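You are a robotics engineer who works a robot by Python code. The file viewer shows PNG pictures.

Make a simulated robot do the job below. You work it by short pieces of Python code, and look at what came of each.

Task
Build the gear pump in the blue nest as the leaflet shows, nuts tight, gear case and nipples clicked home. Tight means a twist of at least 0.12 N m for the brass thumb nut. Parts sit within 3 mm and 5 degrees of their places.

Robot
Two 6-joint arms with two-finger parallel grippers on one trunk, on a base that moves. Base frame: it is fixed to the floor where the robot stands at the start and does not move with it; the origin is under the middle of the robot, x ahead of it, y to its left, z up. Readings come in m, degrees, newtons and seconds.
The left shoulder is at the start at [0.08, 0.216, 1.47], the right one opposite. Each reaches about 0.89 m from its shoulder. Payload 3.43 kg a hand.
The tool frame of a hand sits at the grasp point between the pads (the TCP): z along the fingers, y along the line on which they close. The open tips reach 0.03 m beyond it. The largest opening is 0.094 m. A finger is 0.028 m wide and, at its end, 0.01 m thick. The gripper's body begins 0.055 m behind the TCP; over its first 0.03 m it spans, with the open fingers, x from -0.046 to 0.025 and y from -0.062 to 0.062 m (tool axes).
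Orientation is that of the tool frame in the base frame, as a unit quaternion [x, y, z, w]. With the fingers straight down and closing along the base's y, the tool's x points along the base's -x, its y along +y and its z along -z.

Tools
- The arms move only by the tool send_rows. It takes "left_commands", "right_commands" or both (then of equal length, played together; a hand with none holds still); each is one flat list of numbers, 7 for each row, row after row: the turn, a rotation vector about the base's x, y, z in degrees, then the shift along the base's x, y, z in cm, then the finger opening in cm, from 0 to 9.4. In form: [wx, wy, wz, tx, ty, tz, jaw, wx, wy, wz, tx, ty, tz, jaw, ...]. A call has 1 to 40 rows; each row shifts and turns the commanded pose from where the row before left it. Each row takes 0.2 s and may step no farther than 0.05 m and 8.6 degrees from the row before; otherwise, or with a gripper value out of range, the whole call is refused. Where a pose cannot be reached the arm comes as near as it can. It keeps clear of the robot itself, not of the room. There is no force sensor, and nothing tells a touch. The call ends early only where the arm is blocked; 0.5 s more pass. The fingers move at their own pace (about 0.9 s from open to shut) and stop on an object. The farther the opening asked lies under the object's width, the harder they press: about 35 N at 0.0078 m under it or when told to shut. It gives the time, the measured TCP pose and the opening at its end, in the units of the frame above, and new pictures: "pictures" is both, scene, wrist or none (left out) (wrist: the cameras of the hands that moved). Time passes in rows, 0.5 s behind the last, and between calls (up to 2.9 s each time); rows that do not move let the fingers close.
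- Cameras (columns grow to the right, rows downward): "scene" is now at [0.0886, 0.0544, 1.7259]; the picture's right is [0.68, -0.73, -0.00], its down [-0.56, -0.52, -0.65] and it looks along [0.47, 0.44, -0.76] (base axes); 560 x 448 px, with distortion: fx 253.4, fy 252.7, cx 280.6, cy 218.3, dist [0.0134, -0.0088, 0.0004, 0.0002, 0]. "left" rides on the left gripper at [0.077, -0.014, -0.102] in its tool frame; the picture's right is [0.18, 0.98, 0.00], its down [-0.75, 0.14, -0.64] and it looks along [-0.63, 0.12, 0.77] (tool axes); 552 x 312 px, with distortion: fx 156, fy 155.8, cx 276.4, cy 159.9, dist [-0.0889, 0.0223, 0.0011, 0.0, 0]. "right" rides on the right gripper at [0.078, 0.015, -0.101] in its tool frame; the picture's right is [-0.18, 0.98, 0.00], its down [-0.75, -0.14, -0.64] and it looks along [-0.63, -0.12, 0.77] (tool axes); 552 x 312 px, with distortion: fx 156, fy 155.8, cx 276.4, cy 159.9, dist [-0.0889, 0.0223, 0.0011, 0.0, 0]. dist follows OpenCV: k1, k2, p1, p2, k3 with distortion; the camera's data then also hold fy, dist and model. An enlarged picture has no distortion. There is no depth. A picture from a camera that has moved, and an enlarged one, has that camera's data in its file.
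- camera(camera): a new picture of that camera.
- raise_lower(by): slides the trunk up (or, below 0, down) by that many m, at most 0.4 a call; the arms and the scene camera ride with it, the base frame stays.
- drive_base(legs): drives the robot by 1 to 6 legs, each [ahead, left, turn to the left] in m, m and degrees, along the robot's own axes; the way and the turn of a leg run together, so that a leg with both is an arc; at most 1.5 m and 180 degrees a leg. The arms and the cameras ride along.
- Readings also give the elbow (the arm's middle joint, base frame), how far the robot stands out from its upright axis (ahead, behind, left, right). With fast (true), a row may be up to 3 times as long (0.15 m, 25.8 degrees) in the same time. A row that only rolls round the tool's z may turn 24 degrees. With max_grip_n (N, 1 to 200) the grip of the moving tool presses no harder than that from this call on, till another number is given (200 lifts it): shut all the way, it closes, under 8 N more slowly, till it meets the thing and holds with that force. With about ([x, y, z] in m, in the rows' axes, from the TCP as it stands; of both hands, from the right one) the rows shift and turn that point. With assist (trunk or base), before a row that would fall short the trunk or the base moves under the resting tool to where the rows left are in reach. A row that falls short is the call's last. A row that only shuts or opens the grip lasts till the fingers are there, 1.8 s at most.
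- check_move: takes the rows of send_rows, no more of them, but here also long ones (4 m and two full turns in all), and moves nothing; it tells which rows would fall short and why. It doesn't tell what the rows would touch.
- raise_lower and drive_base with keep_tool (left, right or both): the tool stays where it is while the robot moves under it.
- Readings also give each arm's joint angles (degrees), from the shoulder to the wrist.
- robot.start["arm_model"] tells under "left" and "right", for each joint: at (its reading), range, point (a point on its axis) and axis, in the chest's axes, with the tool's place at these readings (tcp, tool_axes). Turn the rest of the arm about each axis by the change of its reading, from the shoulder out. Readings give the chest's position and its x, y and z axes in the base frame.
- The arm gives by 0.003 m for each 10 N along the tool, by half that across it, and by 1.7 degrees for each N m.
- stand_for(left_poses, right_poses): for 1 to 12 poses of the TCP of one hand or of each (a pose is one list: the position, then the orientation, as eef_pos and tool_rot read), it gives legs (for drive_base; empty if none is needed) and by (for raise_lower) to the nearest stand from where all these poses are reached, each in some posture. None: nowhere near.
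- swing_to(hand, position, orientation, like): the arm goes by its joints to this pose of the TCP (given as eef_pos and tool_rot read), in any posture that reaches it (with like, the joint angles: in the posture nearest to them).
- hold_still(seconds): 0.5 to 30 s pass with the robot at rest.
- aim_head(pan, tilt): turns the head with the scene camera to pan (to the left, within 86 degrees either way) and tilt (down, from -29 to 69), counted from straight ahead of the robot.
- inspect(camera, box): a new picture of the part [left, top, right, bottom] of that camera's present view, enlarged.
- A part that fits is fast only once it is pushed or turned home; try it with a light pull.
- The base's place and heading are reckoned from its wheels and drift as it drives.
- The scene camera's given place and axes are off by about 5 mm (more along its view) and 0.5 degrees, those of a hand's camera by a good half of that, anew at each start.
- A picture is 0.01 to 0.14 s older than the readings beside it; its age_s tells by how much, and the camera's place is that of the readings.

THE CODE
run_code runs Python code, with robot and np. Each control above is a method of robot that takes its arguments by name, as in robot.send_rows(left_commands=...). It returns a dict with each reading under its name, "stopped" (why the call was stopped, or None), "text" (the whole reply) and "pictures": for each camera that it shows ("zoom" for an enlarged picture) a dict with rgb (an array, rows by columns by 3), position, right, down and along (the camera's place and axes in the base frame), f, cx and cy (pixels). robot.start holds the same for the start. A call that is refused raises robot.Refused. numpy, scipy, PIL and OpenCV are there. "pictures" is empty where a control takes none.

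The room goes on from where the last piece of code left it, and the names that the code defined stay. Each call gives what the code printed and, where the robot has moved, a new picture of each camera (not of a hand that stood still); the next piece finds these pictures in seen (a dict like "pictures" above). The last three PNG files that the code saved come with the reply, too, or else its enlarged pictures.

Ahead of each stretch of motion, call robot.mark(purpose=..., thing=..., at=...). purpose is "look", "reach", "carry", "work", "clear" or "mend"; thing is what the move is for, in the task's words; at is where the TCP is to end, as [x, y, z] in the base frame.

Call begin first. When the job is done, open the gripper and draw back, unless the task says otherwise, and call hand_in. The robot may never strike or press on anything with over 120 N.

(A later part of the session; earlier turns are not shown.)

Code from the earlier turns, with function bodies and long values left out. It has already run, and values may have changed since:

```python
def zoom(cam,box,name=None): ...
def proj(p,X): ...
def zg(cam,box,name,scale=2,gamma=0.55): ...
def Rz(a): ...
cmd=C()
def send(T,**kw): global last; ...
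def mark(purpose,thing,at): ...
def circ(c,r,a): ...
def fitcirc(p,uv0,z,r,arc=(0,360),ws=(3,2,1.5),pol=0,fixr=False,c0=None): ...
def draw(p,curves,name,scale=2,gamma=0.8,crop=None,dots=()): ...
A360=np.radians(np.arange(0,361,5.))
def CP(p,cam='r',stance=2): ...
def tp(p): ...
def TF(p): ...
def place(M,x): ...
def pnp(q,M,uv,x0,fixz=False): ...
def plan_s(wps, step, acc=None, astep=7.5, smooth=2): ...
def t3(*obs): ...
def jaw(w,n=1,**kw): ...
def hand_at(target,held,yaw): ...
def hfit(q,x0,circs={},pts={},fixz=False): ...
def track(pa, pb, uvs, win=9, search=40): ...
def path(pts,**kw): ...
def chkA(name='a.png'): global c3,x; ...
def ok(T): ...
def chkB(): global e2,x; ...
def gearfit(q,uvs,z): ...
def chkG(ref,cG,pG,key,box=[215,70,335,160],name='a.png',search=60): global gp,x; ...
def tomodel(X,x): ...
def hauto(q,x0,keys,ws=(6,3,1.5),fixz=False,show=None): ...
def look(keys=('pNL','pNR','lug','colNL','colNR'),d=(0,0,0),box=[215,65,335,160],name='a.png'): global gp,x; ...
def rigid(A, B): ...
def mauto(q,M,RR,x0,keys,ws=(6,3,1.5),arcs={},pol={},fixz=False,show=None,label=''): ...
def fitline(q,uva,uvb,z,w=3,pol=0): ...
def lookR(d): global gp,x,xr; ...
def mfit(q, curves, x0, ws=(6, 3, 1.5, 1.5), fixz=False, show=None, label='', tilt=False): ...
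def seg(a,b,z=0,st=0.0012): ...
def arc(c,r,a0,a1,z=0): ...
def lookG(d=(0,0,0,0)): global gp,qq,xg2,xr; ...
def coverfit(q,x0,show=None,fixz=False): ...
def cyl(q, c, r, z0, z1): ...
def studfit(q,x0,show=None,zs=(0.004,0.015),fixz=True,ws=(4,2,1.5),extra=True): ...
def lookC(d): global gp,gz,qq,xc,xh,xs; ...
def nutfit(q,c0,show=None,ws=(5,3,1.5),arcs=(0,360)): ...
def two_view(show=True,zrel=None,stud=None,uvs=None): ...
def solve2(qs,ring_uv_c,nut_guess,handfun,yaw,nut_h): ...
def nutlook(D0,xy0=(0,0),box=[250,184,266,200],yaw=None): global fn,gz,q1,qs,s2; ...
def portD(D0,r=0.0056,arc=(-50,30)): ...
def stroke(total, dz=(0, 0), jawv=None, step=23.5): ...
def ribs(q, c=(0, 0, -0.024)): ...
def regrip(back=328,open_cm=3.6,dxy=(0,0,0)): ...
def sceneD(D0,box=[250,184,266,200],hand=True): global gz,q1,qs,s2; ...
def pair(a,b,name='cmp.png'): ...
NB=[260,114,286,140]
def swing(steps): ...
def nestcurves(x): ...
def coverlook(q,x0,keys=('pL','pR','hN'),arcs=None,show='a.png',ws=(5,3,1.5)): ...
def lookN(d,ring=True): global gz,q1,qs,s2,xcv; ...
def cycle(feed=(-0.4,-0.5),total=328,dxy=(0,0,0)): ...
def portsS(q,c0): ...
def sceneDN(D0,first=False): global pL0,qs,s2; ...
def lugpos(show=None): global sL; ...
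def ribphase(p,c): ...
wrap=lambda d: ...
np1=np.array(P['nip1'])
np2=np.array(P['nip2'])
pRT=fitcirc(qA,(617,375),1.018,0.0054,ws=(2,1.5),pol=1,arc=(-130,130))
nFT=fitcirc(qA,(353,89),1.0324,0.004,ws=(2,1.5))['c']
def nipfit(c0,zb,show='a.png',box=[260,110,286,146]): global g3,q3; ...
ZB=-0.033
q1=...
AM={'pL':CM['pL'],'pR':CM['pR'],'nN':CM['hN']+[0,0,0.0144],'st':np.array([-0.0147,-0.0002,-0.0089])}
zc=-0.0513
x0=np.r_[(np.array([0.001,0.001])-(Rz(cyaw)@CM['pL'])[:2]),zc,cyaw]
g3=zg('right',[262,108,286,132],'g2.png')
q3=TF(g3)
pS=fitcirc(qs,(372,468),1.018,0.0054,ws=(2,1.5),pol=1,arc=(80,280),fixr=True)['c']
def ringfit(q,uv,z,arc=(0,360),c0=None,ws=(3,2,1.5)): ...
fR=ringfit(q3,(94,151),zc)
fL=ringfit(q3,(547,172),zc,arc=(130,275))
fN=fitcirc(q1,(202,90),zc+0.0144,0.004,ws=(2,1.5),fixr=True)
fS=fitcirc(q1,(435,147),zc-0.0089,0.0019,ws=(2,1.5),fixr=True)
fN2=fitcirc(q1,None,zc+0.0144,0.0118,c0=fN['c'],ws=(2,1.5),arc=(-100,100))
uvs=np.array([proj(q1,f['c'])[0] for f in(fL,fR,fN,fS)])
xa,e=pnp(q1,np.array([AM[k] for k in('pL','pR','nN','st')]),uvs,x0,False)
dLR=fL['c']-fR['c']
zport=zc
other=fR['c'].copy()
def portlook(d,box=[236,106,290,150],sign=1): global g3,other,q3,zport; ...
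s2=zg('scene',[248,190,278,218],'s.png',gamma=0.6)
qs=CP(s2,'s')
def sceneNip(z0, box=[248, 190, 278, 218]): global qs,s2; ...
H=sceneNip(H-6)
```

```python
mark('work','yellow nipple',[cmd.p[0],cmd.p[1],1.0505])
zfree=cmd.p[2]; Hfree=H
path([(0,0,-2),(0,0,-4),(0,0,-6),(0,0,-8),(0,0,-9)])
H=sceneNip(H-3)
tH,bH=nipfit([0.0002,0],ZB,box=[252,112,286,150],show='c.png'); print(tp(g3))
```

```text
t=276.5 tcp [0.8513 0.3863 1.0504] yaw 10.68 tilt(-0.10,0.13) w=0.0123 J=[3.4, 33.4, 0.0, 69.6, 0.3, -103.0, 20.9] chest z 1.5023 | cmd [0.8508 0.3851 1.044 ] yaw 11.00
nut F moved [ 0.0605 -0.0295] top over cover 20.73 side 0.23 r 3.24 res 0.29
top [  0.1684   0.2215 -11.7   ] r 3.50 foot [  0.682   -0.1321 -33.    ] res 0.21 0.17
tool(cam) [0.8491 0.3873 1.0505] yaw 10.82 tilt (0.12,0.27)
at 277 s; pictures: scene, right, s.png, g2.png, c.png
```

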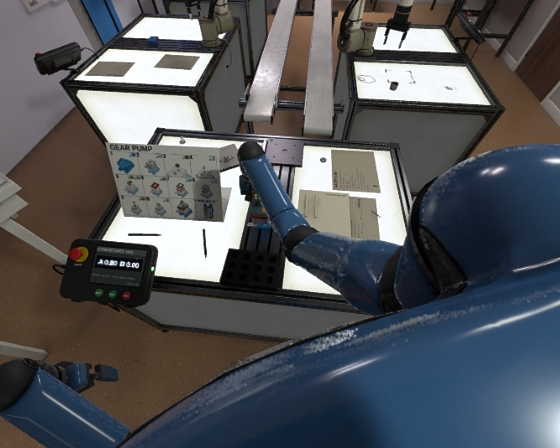

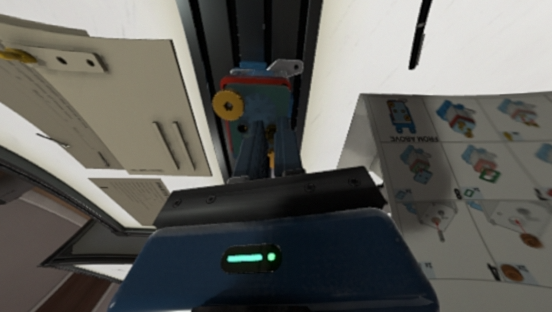

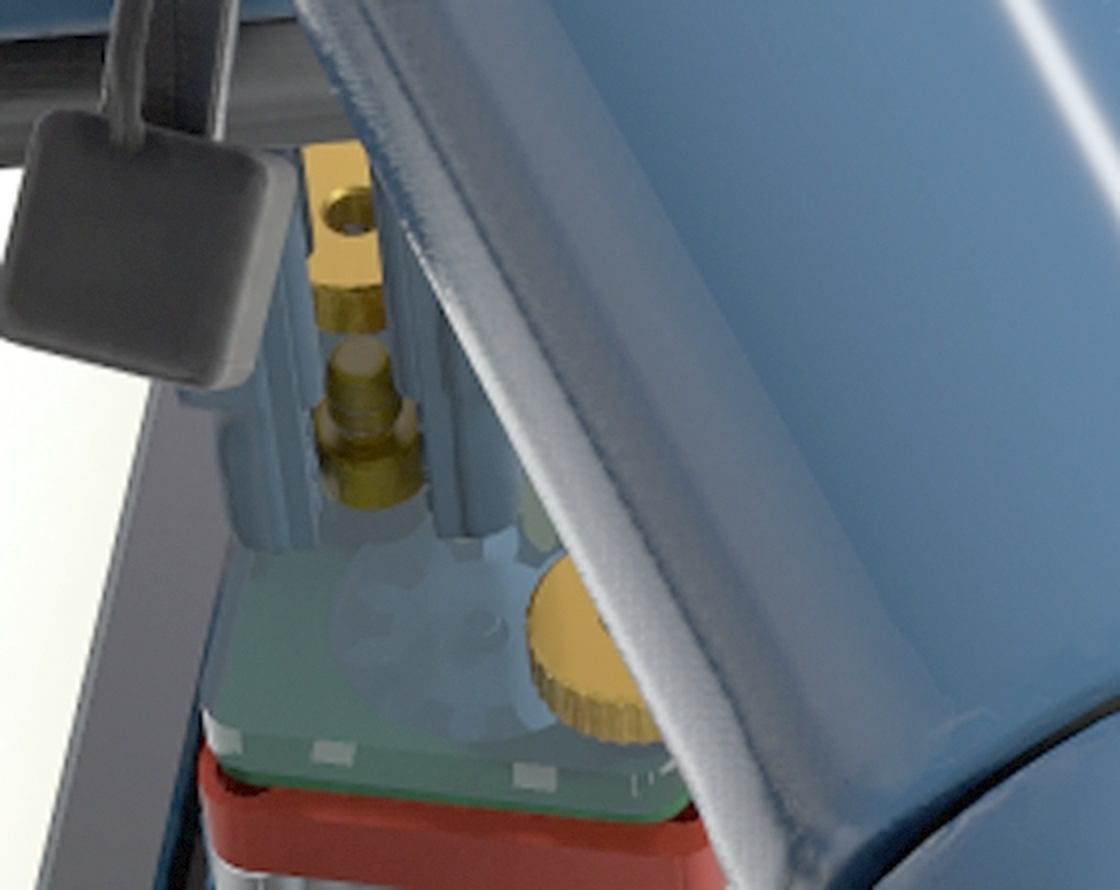

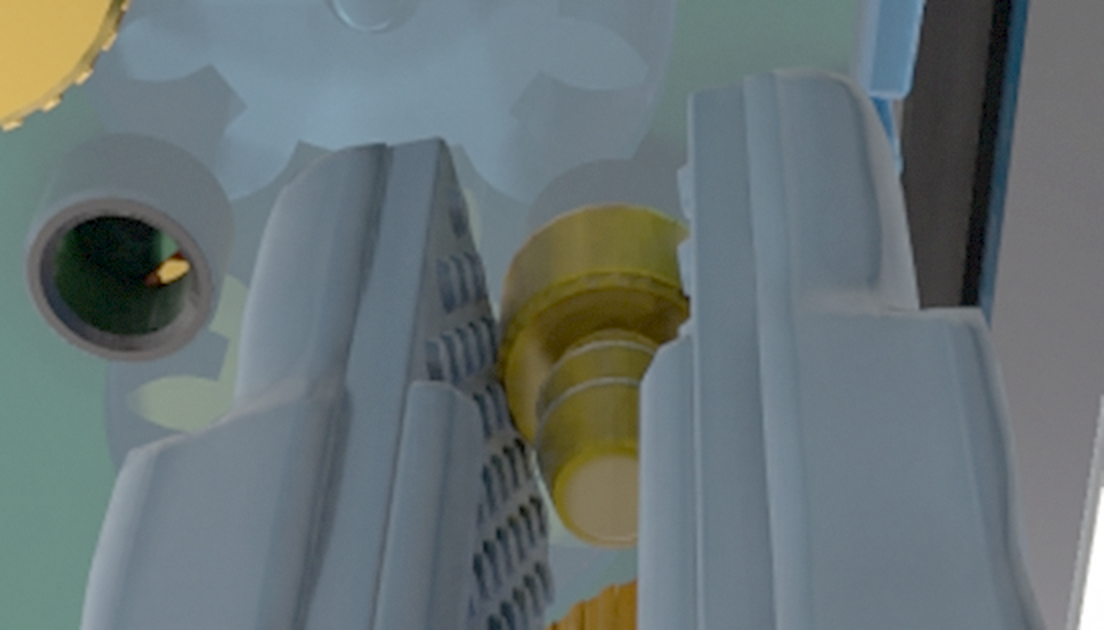

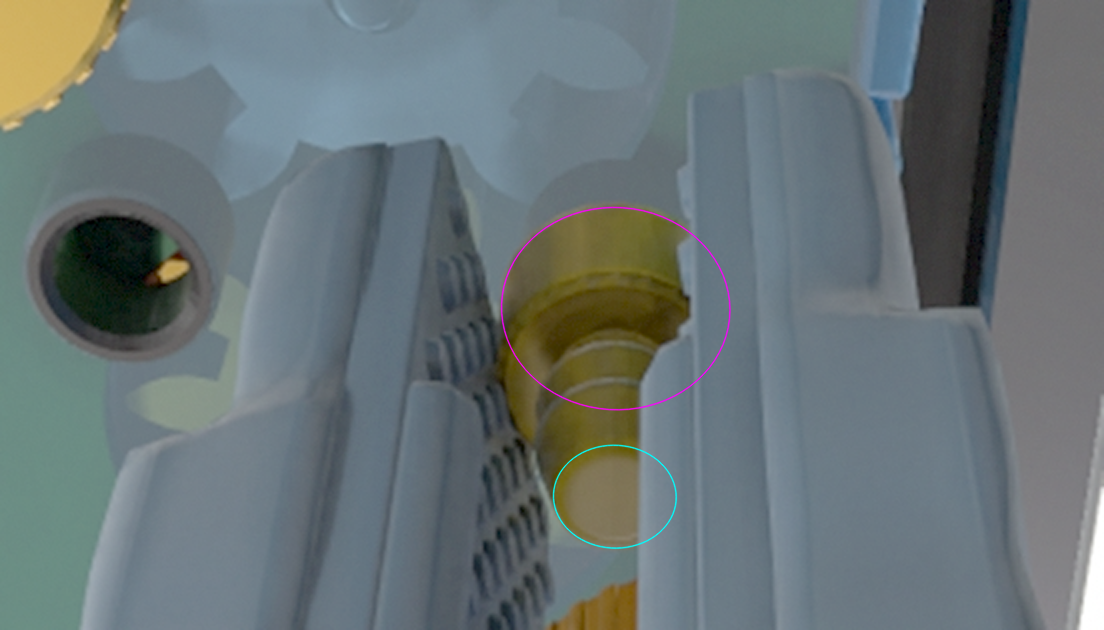

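```python
for z in(-0.032,-0.033,-0.034):
    f=ringfit(q3,(120,278),z); print(z,(f['c']+dLR)*1000,f['res'])
g4=zg('right',[264,118,280,134],'g1.png',gamma=0.45)
s4=zg('scene',[252,200,264,212],'s.png',gamma=0.5)
```

```text
-0.032 [ -0.1577   0.166  -32.    ] 0.21772084165038538
-0.033 [  0.334   -0.1995 -33.    ] 0.3871617726791896
-0.034 [  0.6946  -0.3766 -34.    ] 0.6373073554210948
at 277 s; pictures: g1.png, s.png
```

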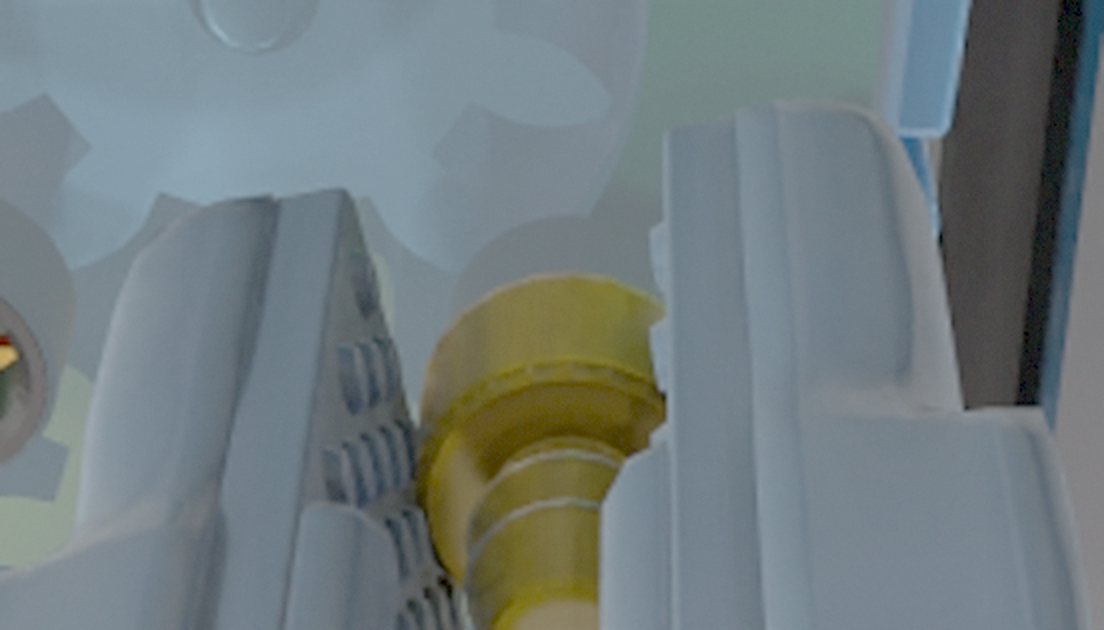

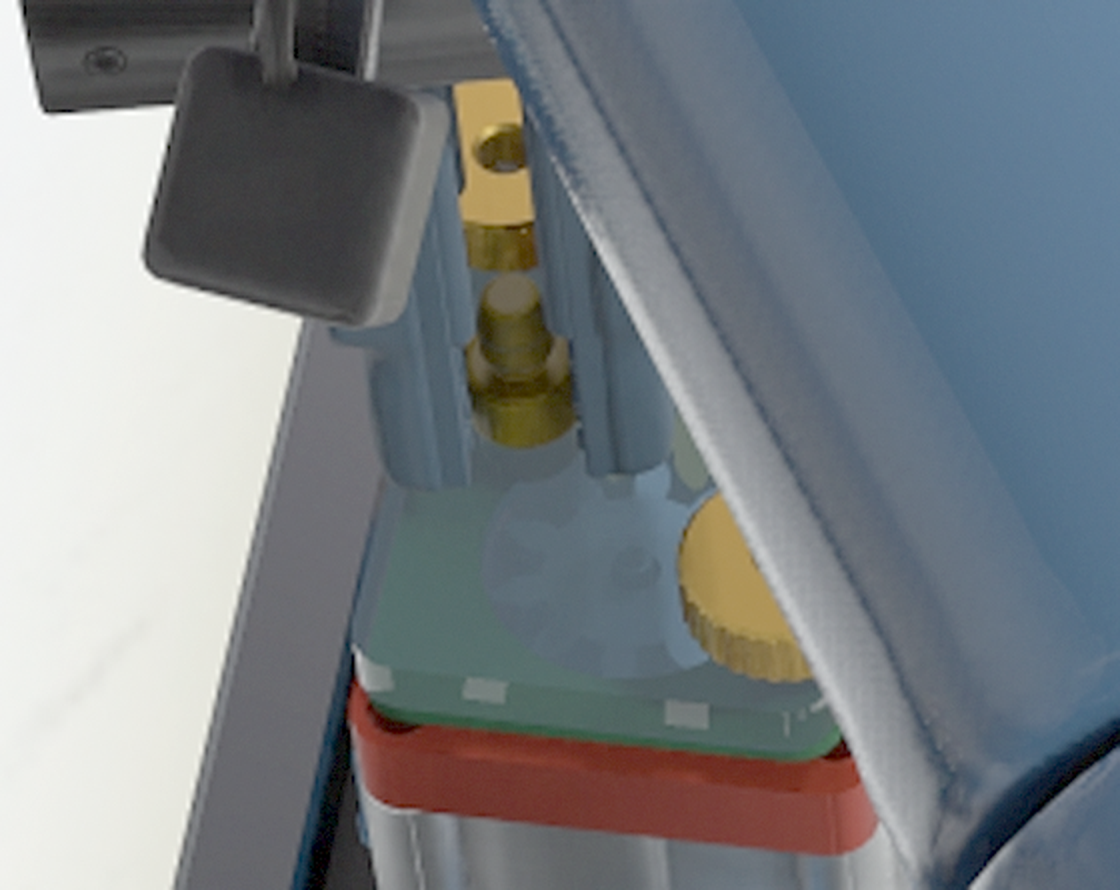

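```python
path([(0,0,-1.5),(0,0,-2.5),(0,0,-2.5),(0,0,0.5),(0,0,4),(0,0,6.5),(0,0,7.8)])
H=sceneNip(21)
tH,bH=nipfit([0.0002,0],ZB,box=[252,112,286,150],show='c.png'); print(tp(g3))
for z in(-0.033,-0.034,-0.035):
    f=ringfit(q3,None,z,c0=np.array([0.0003,-0.0002,z])-dLR,ws=(6,3,1.5)); print(z,(f['c']+dLR)*1000,f['res'])
```

```text
t=278.0 tcp [0.8514 0.3864 1.0504] yaw 10.68 tilt(-0.23,0.03) w=0.0123 J=[3.3, 33.3, 0.0, 70.0, 0.2, -103.5, 21.0] chest z 1.5020 | cmd [0.8508 0.3851 1.0518] yaw 11.00
nut F moved [0.0754 0.0865] top over cover 20.88 side 0.41 r 3.29 res 0.32
top [  0.2053   0.1403 -11.7   ] r 3.47 foot [  0.7037  -0.1305 -33.    ] res 0.13 0.13
tool(cam) [0.85   0.3862 1.0513] yaw 10.79 tilt (-0.22,0.05)
-0.033 [  0.1351   0.5535 -33.    ] 0.39334053341002917
-0.034 [  0.7025   0.2104 -34.    ] 0.3204161921009382
-0.035 [  1.2864  -0.1604 -35.    ] 0.45679800625183753
at 278 s; pictures: scene, s.png, g2.png, c.png
```

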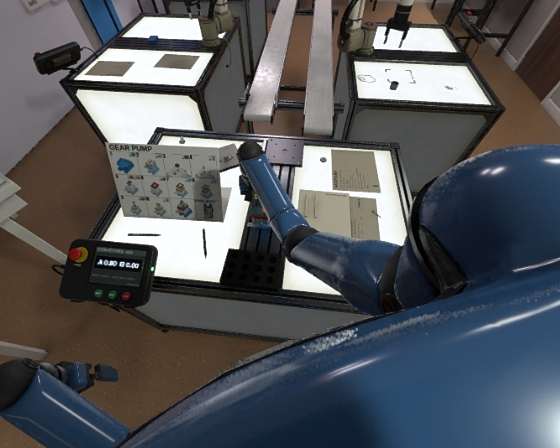

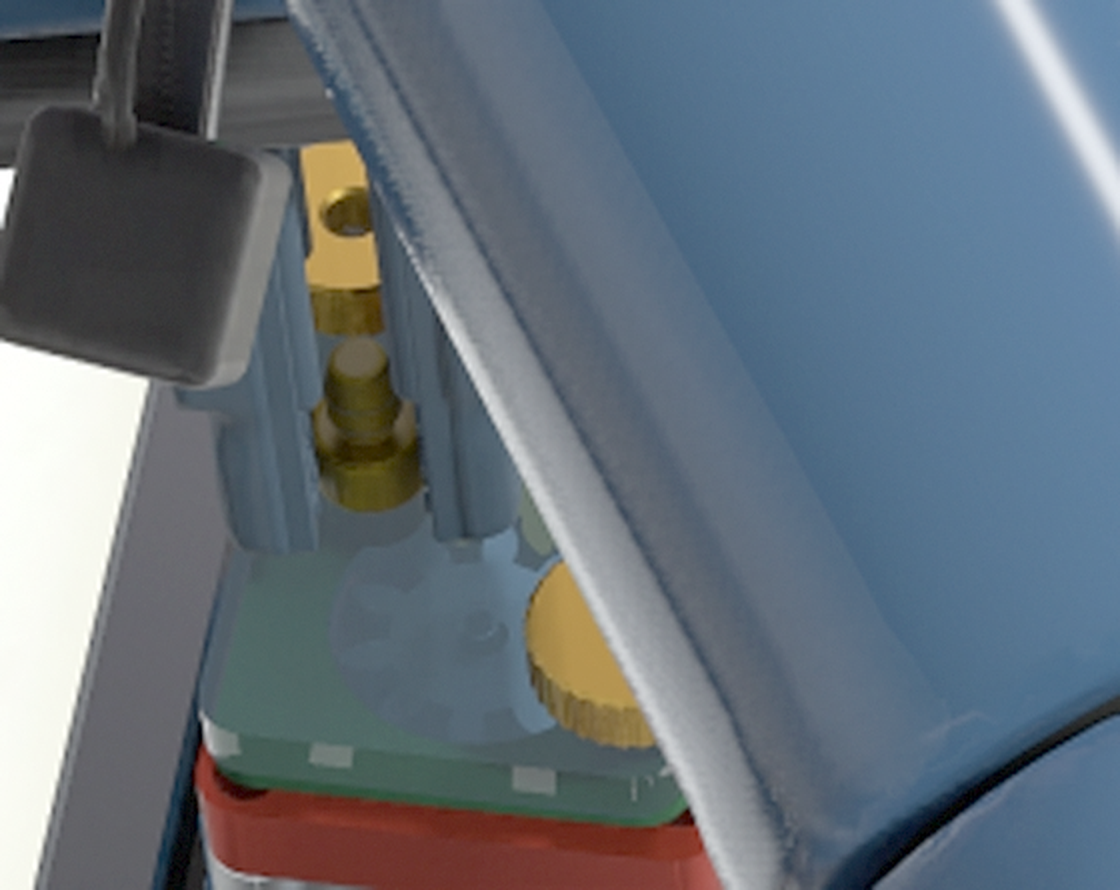

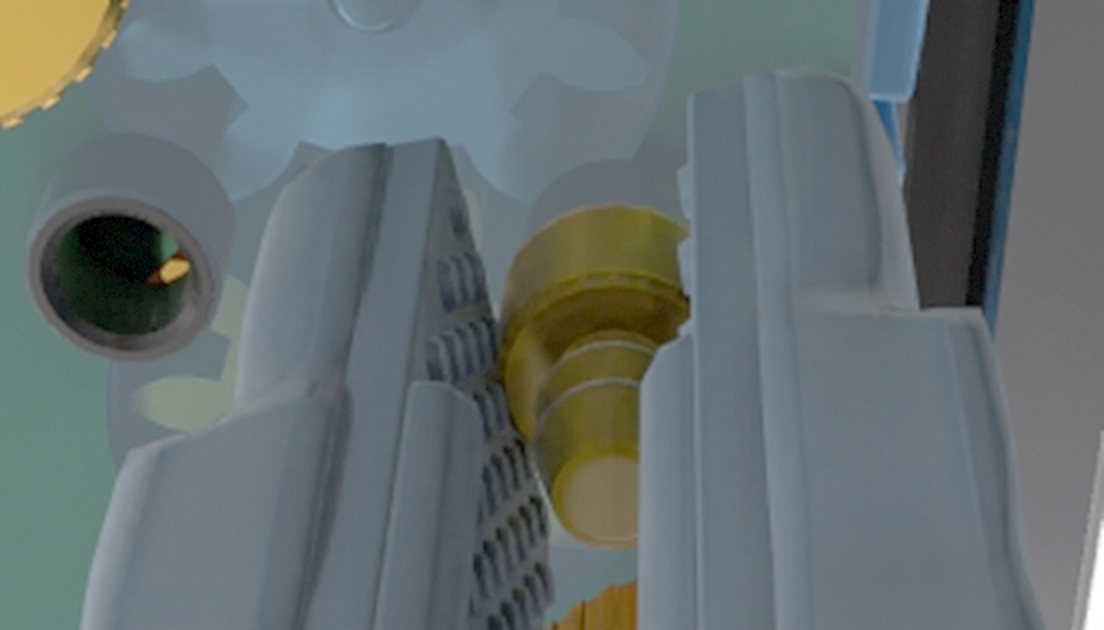

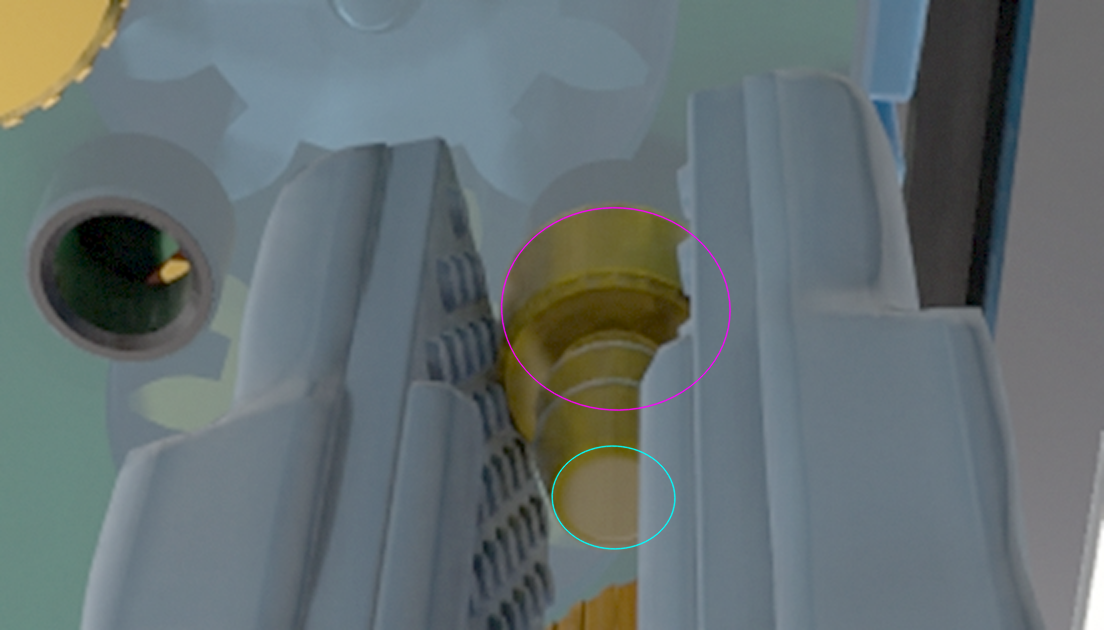

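```python
mark('clear','yellow nipple',[cmd.p[0],cmd.p[1],1.078])
T=np.array([np.r_[cmd.p,cmd.yaw,cmd.jaw],np.r_[cmd.p-[0,0,0.0015],cmd.yaw,cmd.jaw],np.r_[cmd.p-[0,0,0.0015],cmd.yaw,2.1]]); send(T)
g2p=np.array([0.7971,0.0761])+np.array([0.0005,0.0])+(np2-np1)[:2]; print(g2p)
T=plan_s([(cmd.p[0],cmd.p[1],1.080,None,2.1),(0.842,0.30,1.076,10.5,2.3),(0.806,0.11,0.995,10,2.6),(g2p[0],g2p[1],0.972,10,2.6),(g2p[0],g2p[1],0.955,10,2.6)],0.028,0.3,smooth=1)
print(len(T),ok(T)); print(np.round(T,4))
if ok(T):
    mark('reach','second yellow nipple',[g2p[0],g2p[1],0.9295])
    send(T)
    print(tp(zoom('right',NB)))
    t_,b_=nipfit([0,0],0.8975-0.9560,box=[260,106,290,140])
    sA=zg('scene',[248,194,278,222],'s.png',gamma=0.6); qA=CP(sA,'s')
```

```text
t=278.9 tcp [0.8507 0.3866 1.0502] yaw 10.68 tilt(0.11,-0.01) w=0.0204 J=[3.2, 33.2, 0.0, 70.3, -0.1, -103.2, 21.0] chest z 1.5023 | cmd [0.8508 0.3851 1.0503] yaw 11.00
[0.7968 0.039 ]
19 True
[[ 0.8508  0.3851  1.0503 11.      2.1   ]
 [ 0.8508  0.3851  1.0582 11.      2.1   ]
 [ 0.8506  0.3837  1.0737 10.9917  2.1   ]
 [ 0.8484  0.3623  1.0789 10.8663  2.15  ]
 [ 0.8457  0.3363  1.0777 10.713   2.21  ]
 [ 0.843   0.3102  1.0763 10.5611  2.28  ]
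 [ 0.8392  0.2852  1.0697 10.461   2.32  ]
 [ 0.8347  0.2614  1.0595 10.3984  2.36  ]
 [ 0.8302  0.2376  1.0494 10.3358  2.4   ]
 [ 0.8257  0.2138  1.0392 10.2731  2.44  ]
 [ 0.8212  0.19    1.0291 10.2105  2.47  ]
 [ 0.8166  0.1662  1.019  10.1479  2.51  ]
 [ 0.8121  0.1424  1.0088 10.0853  2.55  ]
 [ 0.8077  0.1186  0.9987 10.024   2.59  ]
 [ 0.8039  0.0941  0.9899 10.      2.6   ]
 [ 0.8007  0.0694  0.9818 10.      2.6   ]
 [ 0.7979  0.047   0.9746 10.      2.6   ]
 [ 0.7968  0.039   0.9629 10.      2.6   ]
 [ 0.7968  0.039   0.955  10.      2.6   ]]
t=282.9 tcp [0.7974 0.0425 0.9564] yaw 9.99 tilt(-0.08,0.24) w=0.0268 J=[43.1, 9.5, 0.0, 89.1, 0.2, -98.7, -18.1] chest z 1.5022 | cmd [0.7968 0.039  0.955 ] yaw 10.00
tool(cam) [0.7964 0.0402 0.9565] yaw 9.97 tilt (-0.06,0.11)
top [ -0.8158  -0.2846 -37.2   ] r 3.33 foot [ -0.593   -0.4443 -58.5   ] res 0.06 0.16
at 283 s; pictures: scene, right, g2.png, a.png, s.png
```

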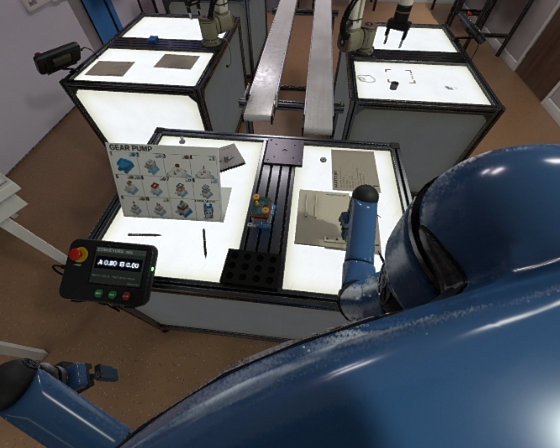

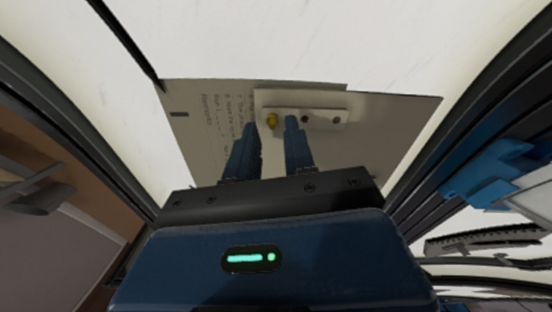

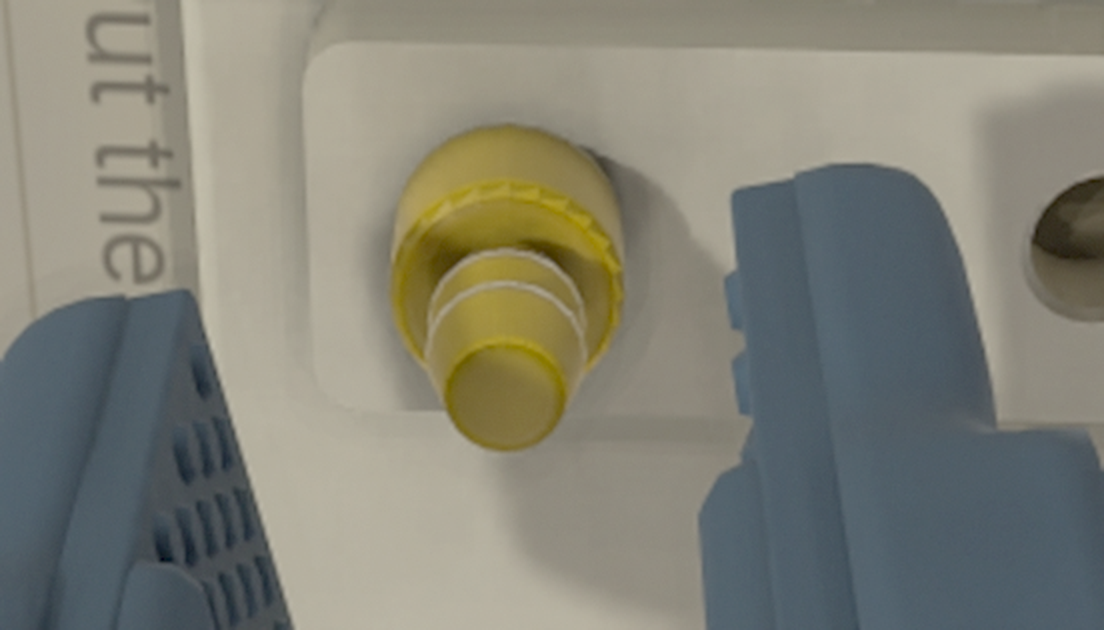

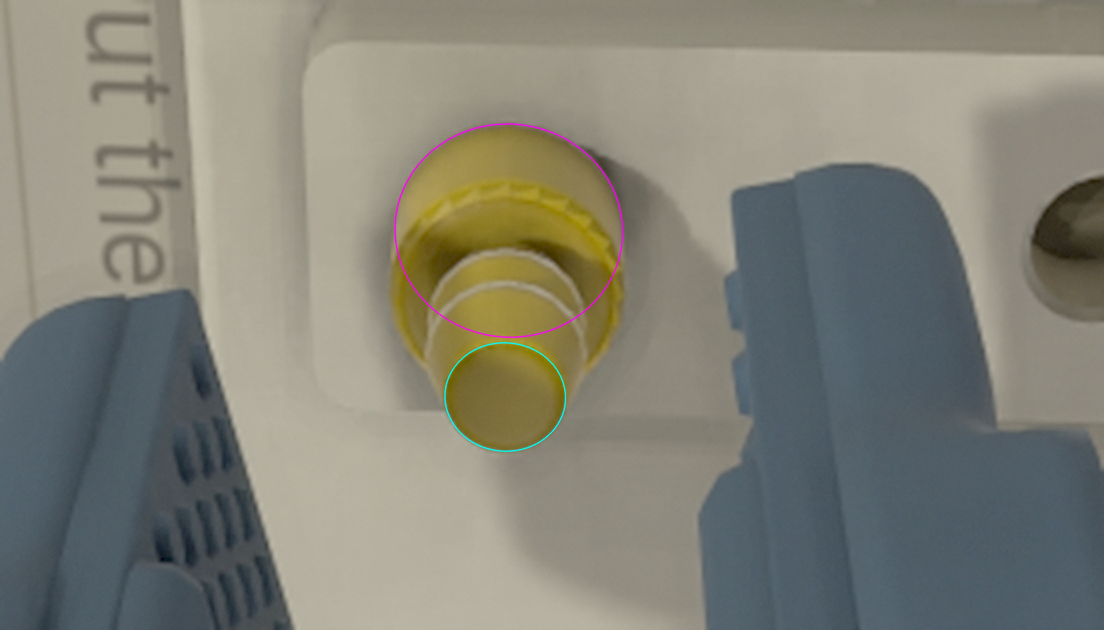

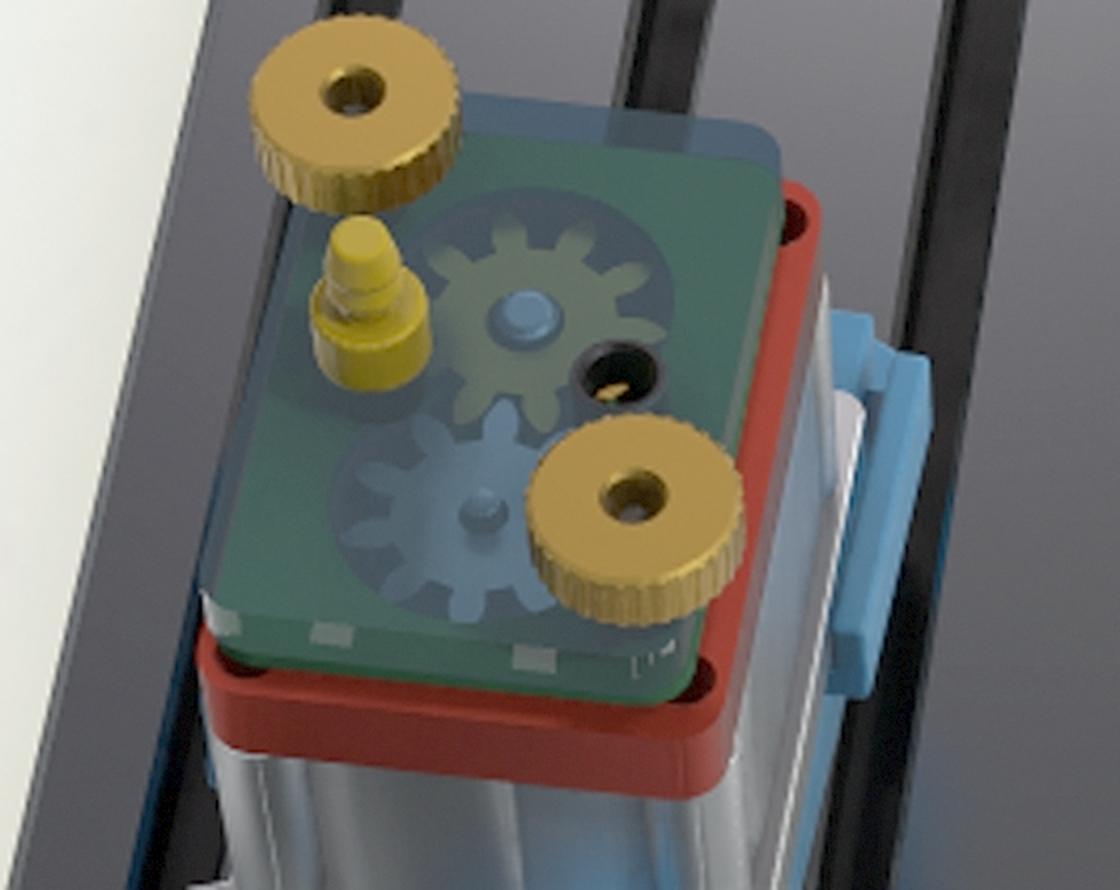

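```python
path([(-0.3,-0.1,-6),(-0.5,-0.2,-15),(-0.5,-0.2,-22),(-0.5,-0.2,-25.5)])
print(tp(zoom('right',NB)))
t_,b_=nipfit([0,0],-0.0328,box=[260,112,286,150])
```

```text
t=284.0 tcp [0.7955 0.0405 0.9309] yaw 9.99 tilt(-0.21,0.14) w=0.0268 J=[43.2, 9.5, 0.0, 84.6, 0.2, -94.2, -18.1] chest z 1.5022 | cmd [0.7964 0.0387 0.9295] yaw 10.00
tool(cam) [0.795  0.0397 0.9328] yaw 9.92 tilt (-0.02,0.25)
top [ -0.1134   0.0945 -11.5   ] r 3.34 foot [  0.4691  -0.1422 -32.8   ] res 0.05 0.32
at 284 s; pictures: scene, right, g2.png, a.png
```

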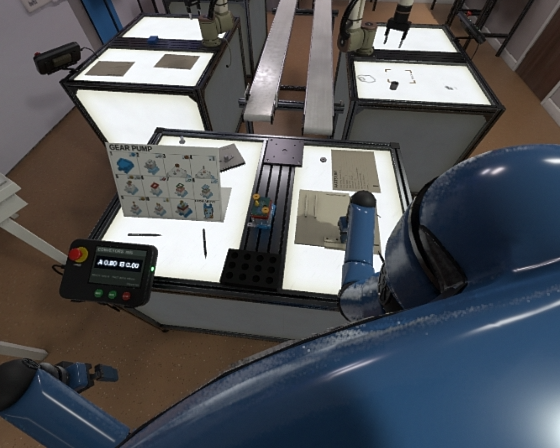

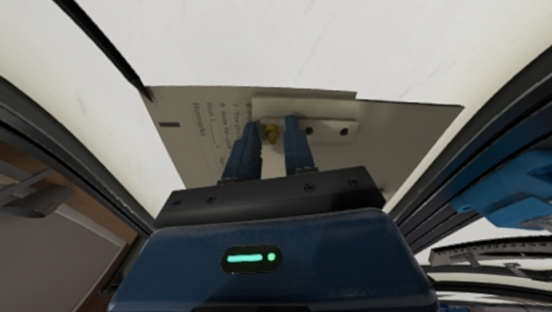

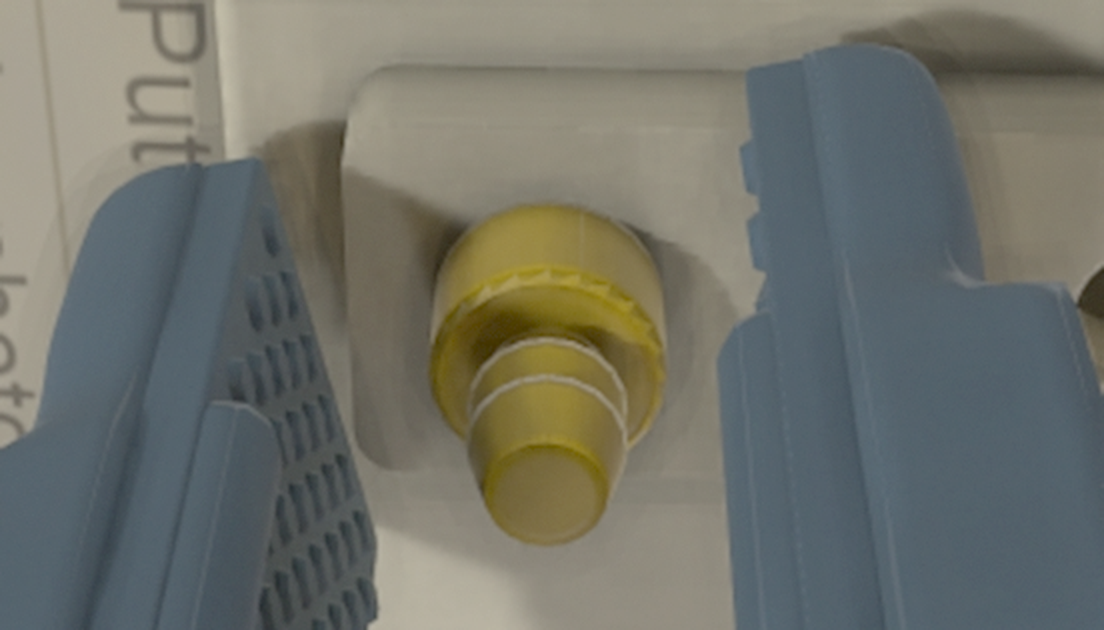

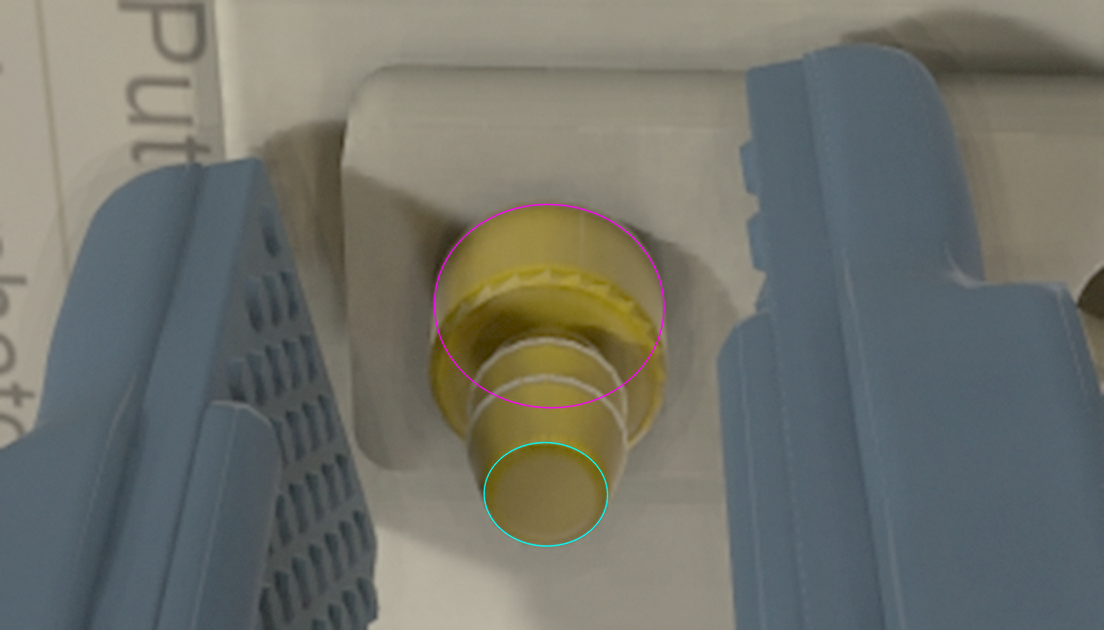

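```python
jaw(0)
tg=np.array([0.8490,0.3552])
mark('carry','second yellow nipple',[tg[0],tg[1],1.050])
path([(0,0,2),(0,0,6),(0,0,12),(0,0,17)])
tH,bH=nipfit([0.0002,0],ZB,box=[260,112,286,150])
T=plan_s([(0.805,0.09,0.995,10,None),(0.844,0.27,1.072,10.5,None),(tg[0],tg[1]-0.0005,1.078,11,None),(tg[0],tg[1],1.068,11,None)],0.025,0.25)
print(len(T),ok(T)); print(np.round(T[-7:],4))
if ok(T) and abs(bH[0])<0.001:
    send(T)
    gz=zg('right',[240,90,320,160],'g1.png'); q1=TF(gz); print(tp(gz))
    g3=zg('right',[260,108,296,146],'g2.png'); q3=TF(g3)
    s2=zg('scene',[248,190,278,218],'s.png',gamma=0.6); qs=CP(s2,'s')
```

```text
t=284.8 tcp [0.7957 0.0405 0.9308] yaw 9.99 tilt(-0.21,0.14) w=0.0125 J=[43.2, 9.5, 0.0, 84.6, 0.2, -94.2, -18.1] chest z 1.5022 | cmd [0.7964 0.0387 0.9295] yaw 10.00
t=285.9 tcp [0.7966 0.0401 0.9488] yaw 9.99 tilt(-0.08,0.24) w=0.0125 J=[43.2, 9.4, 0.0, 87.8, 0.2, -97.3, -18.1] chest z 1.5022 | cmd [0.7964 0.0387 0.9465] yaw 10.00
top [ -0.0302   0.1434 -11.7   ] r 3.41 foot [  0.185    0.0039 -33.    ] res 0.09 0.11
19 True
[[ 0.8406  0.2557  1.0653 10.4654  0.    ]
 [ 0.844   0.2788  1.0714 10.563   0.    ]
 [ 0.8459  0.3027  1.0743 10.6931  0.    ]
 [ 0.8474  0.3268  1.076  10.8353  0.    ]
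 [ 0.8484  0.3449  1.0773 10.9419  0.    ]
 [ 0.849   0.3549  1.074  10.9998  0.    ]
 [ 0.849   0.3552  1.068  11.      0.    ]]
t=289.9 tcp [0.8495 0.3586 1.07  ] yaw 10.83 tilt(-0.14,-0.21) w=0.0125 J=[5.8, 31.0, 0.0, 77.2, -0.1, -108.5, 18.3] chest z 1.5022 | cmd [0.849  0.3552 1.068 ] yaw 11.00
tool(cam) [0.8489 0.3574 1.0704] yaw 10.86 tilt (-0.18,-0.13)
at 290 s; pictures: scene, right, g1.png, g2.png, s.png
```

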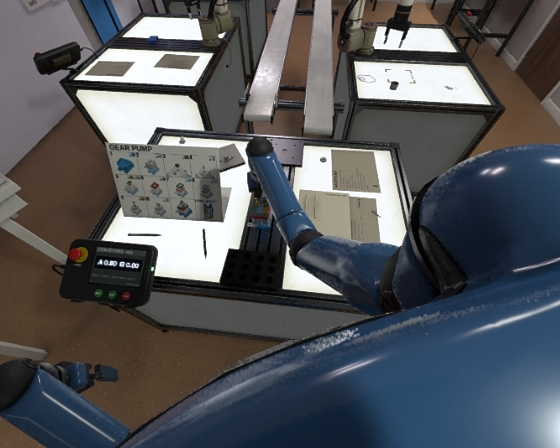

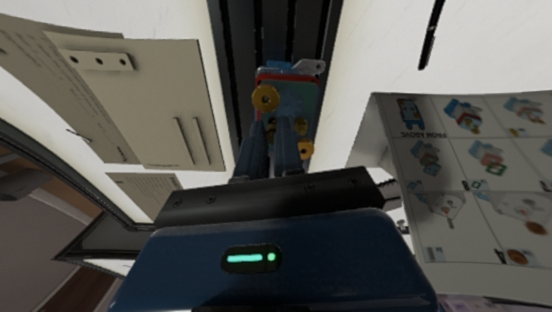

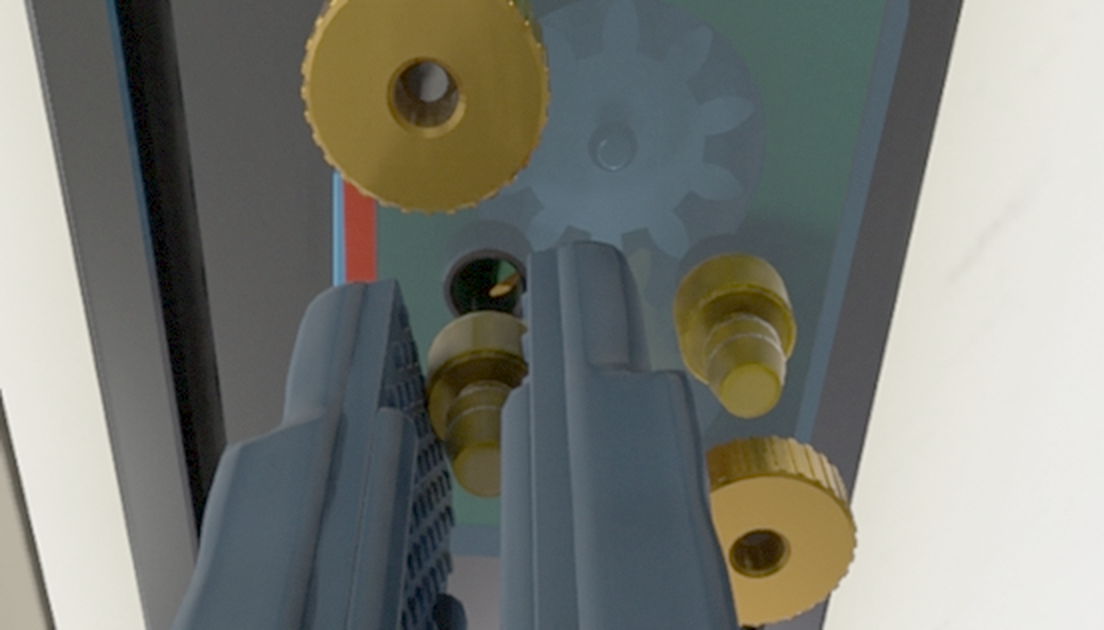

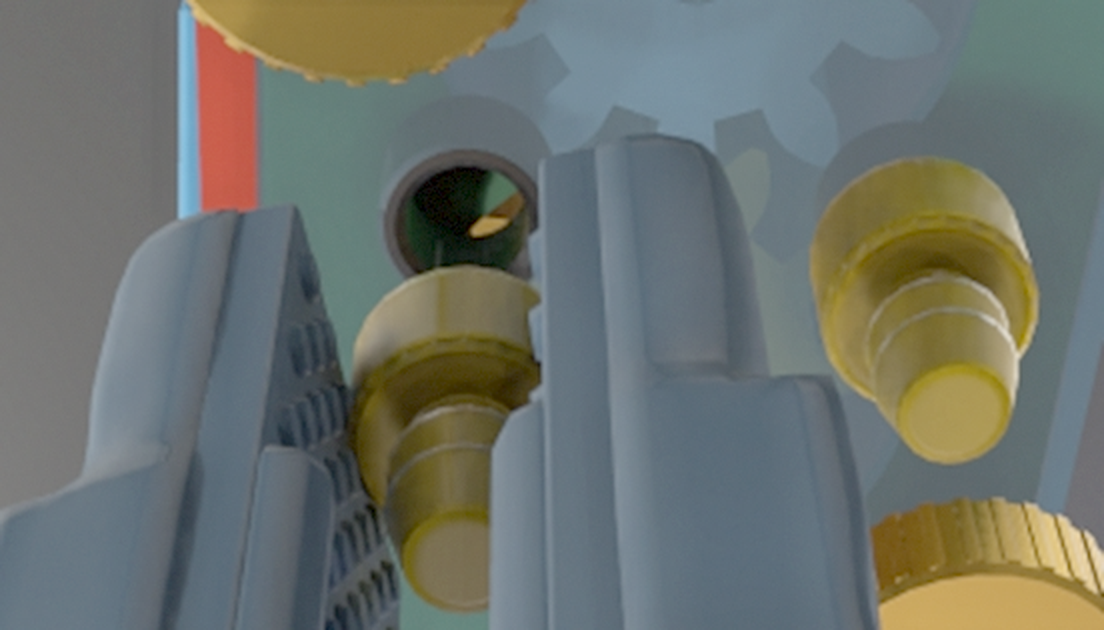

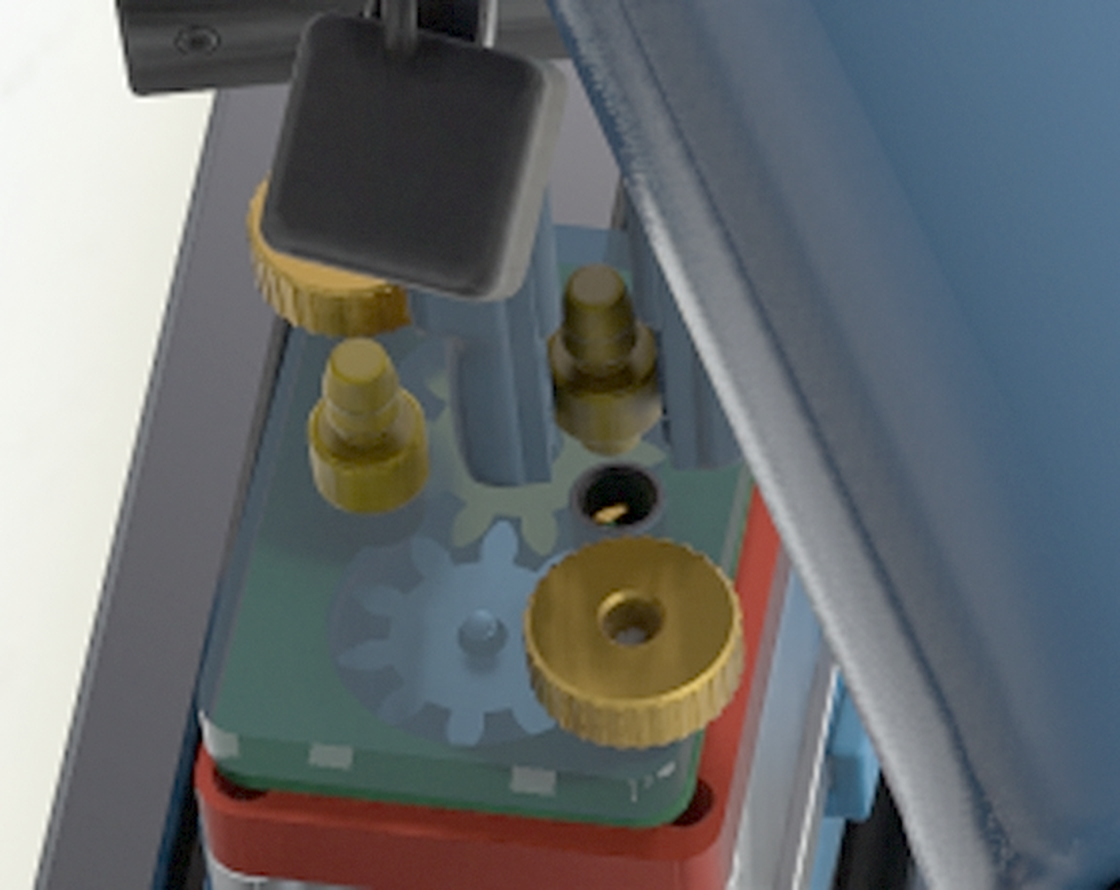

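```python
zc=1.018-1.0701
fP=ringfit(q3,(462,222),zc,arc=(130,275)); print('port',fP['c']*1000,fP['res'])
t1=fitcirc(q3,(953,413),zc+0.0213,0.00336,ws=(2,1.5),arc=(-100,80),fixr=True); print('first nipple top',t1['c']*1000,(t1['c']-fP['c'])*1000,np.linalg.norm((t1['c']-fP['c'])[:2]))
draw(q3,[circ(fP['c'],0.0055,A360),circ(t1['c'],0.00336,A360)],'b.png',gamma=.55)
pS=fitcirc(qs,(617,497),1.018,0.0054,ws=(2,1.5),pol=1,fixr=True)['c']; print(pS,pRT['c'])
for zt in(1.0574,1.0584):
    tS=fitcirc(qs,(596,284),zt,0.0030,ws=(2,1.5))['c']; print('scene: top z',zt,'port - nipple',Rz(-10.85)@(pS-tS)*1000)
d1=t1['c']-fP['c']
```

```text
port [  0.132   -0.2645 -52.1   ] 0.13630541909984598
first nipple top [  7.7399  28.8633 -30.8   ] [ 7.608  29.1278 21.3   ] 0.030104989733705553
[0.8489 0.3573 1.018 ] [0.849  0.3575 1.018 ]
scene: top z 1.0574 port - nipple [ -1.1578   0.418  -39.4   ]
scene: top z 1.0584 port - nipple [ -0.3409   0.4195 -40.4   ]
at 290 s; pictures: b.png
```

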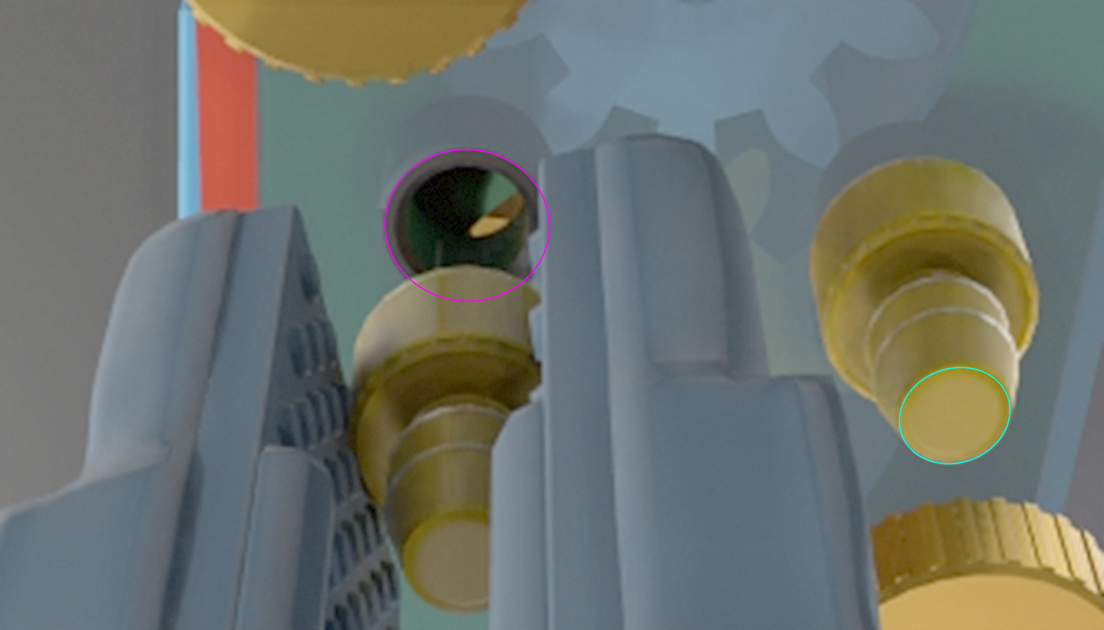

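```python
def port2(dz):
    global zc,g3,q3,t1
    zc=zc-dz/1000
    g3=zg('right',[260,108,304,150],'g2.png'); q3=TF(g3); print(tp(g3))
    t1=fitcirc(q3,None,zc+0.0213,0.00336,c0=t1['c'],ws=(12,6,3,1.5),arc=(-100,80),fixr=True)
    print('port at',(t1['c']-d1)*1000,'res %.2f'%t1['res']); draw(q3,[circ(t1['c'],0.00336,A360)],'b.png',gamma=.55)
def sceneNip2(z0):
    global s2,qs
    s2=zg('scene',[248,190,278,218],'s.png',gamma=0.6); qs=CP(s2,'s')
    f=fitcirc(qs,None,1.018+z0/1000,0.0030,c0=pS,ws=(6,3,1.5))
    d=pS[:2]-qs['position'][:2]; L=np.linalg.norm(d); d/=L; e=(f['c']-pS)[:2]
    H=z0+1000*(e@d)*(qs['position'][2]-1.04)/L
    print('top over cover %.2f'%H,'side %.2f'%(1000*(e[0]*d[1]-e[1]*d[0])),'r %.2f res %.2f'%(f['r']*1000,f['res'])); return H
path([(0,0,-3),(0,0,-7),(0,0,-9.3)])
port2(-9.3); H=sceneNip2(31)
```

```text
t=290.8 tcp [0.8493 0.3573 1.0587] yaw 10.83 tilt(-0.14,-0.21) w=0.0125 J=[5.8, 30.6, 0.0, 76.3, -0.1, -107.0, 18.3] chest z 1.5022 | cmd [0.849  0.3552 1.0587] yaw 11.00
tool(cam) [0.8475 0.3569 1.0593] yaw 10.85 tilt (-0.20,-0.16)
port at [  1.0752  -0.1681 -42.8   ] res 0.18
top over cover 29.85 side 0.29 r 3.26 res 0.26
at 291 s; pictures: scene, right, g2.png, b.png, s.png
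```

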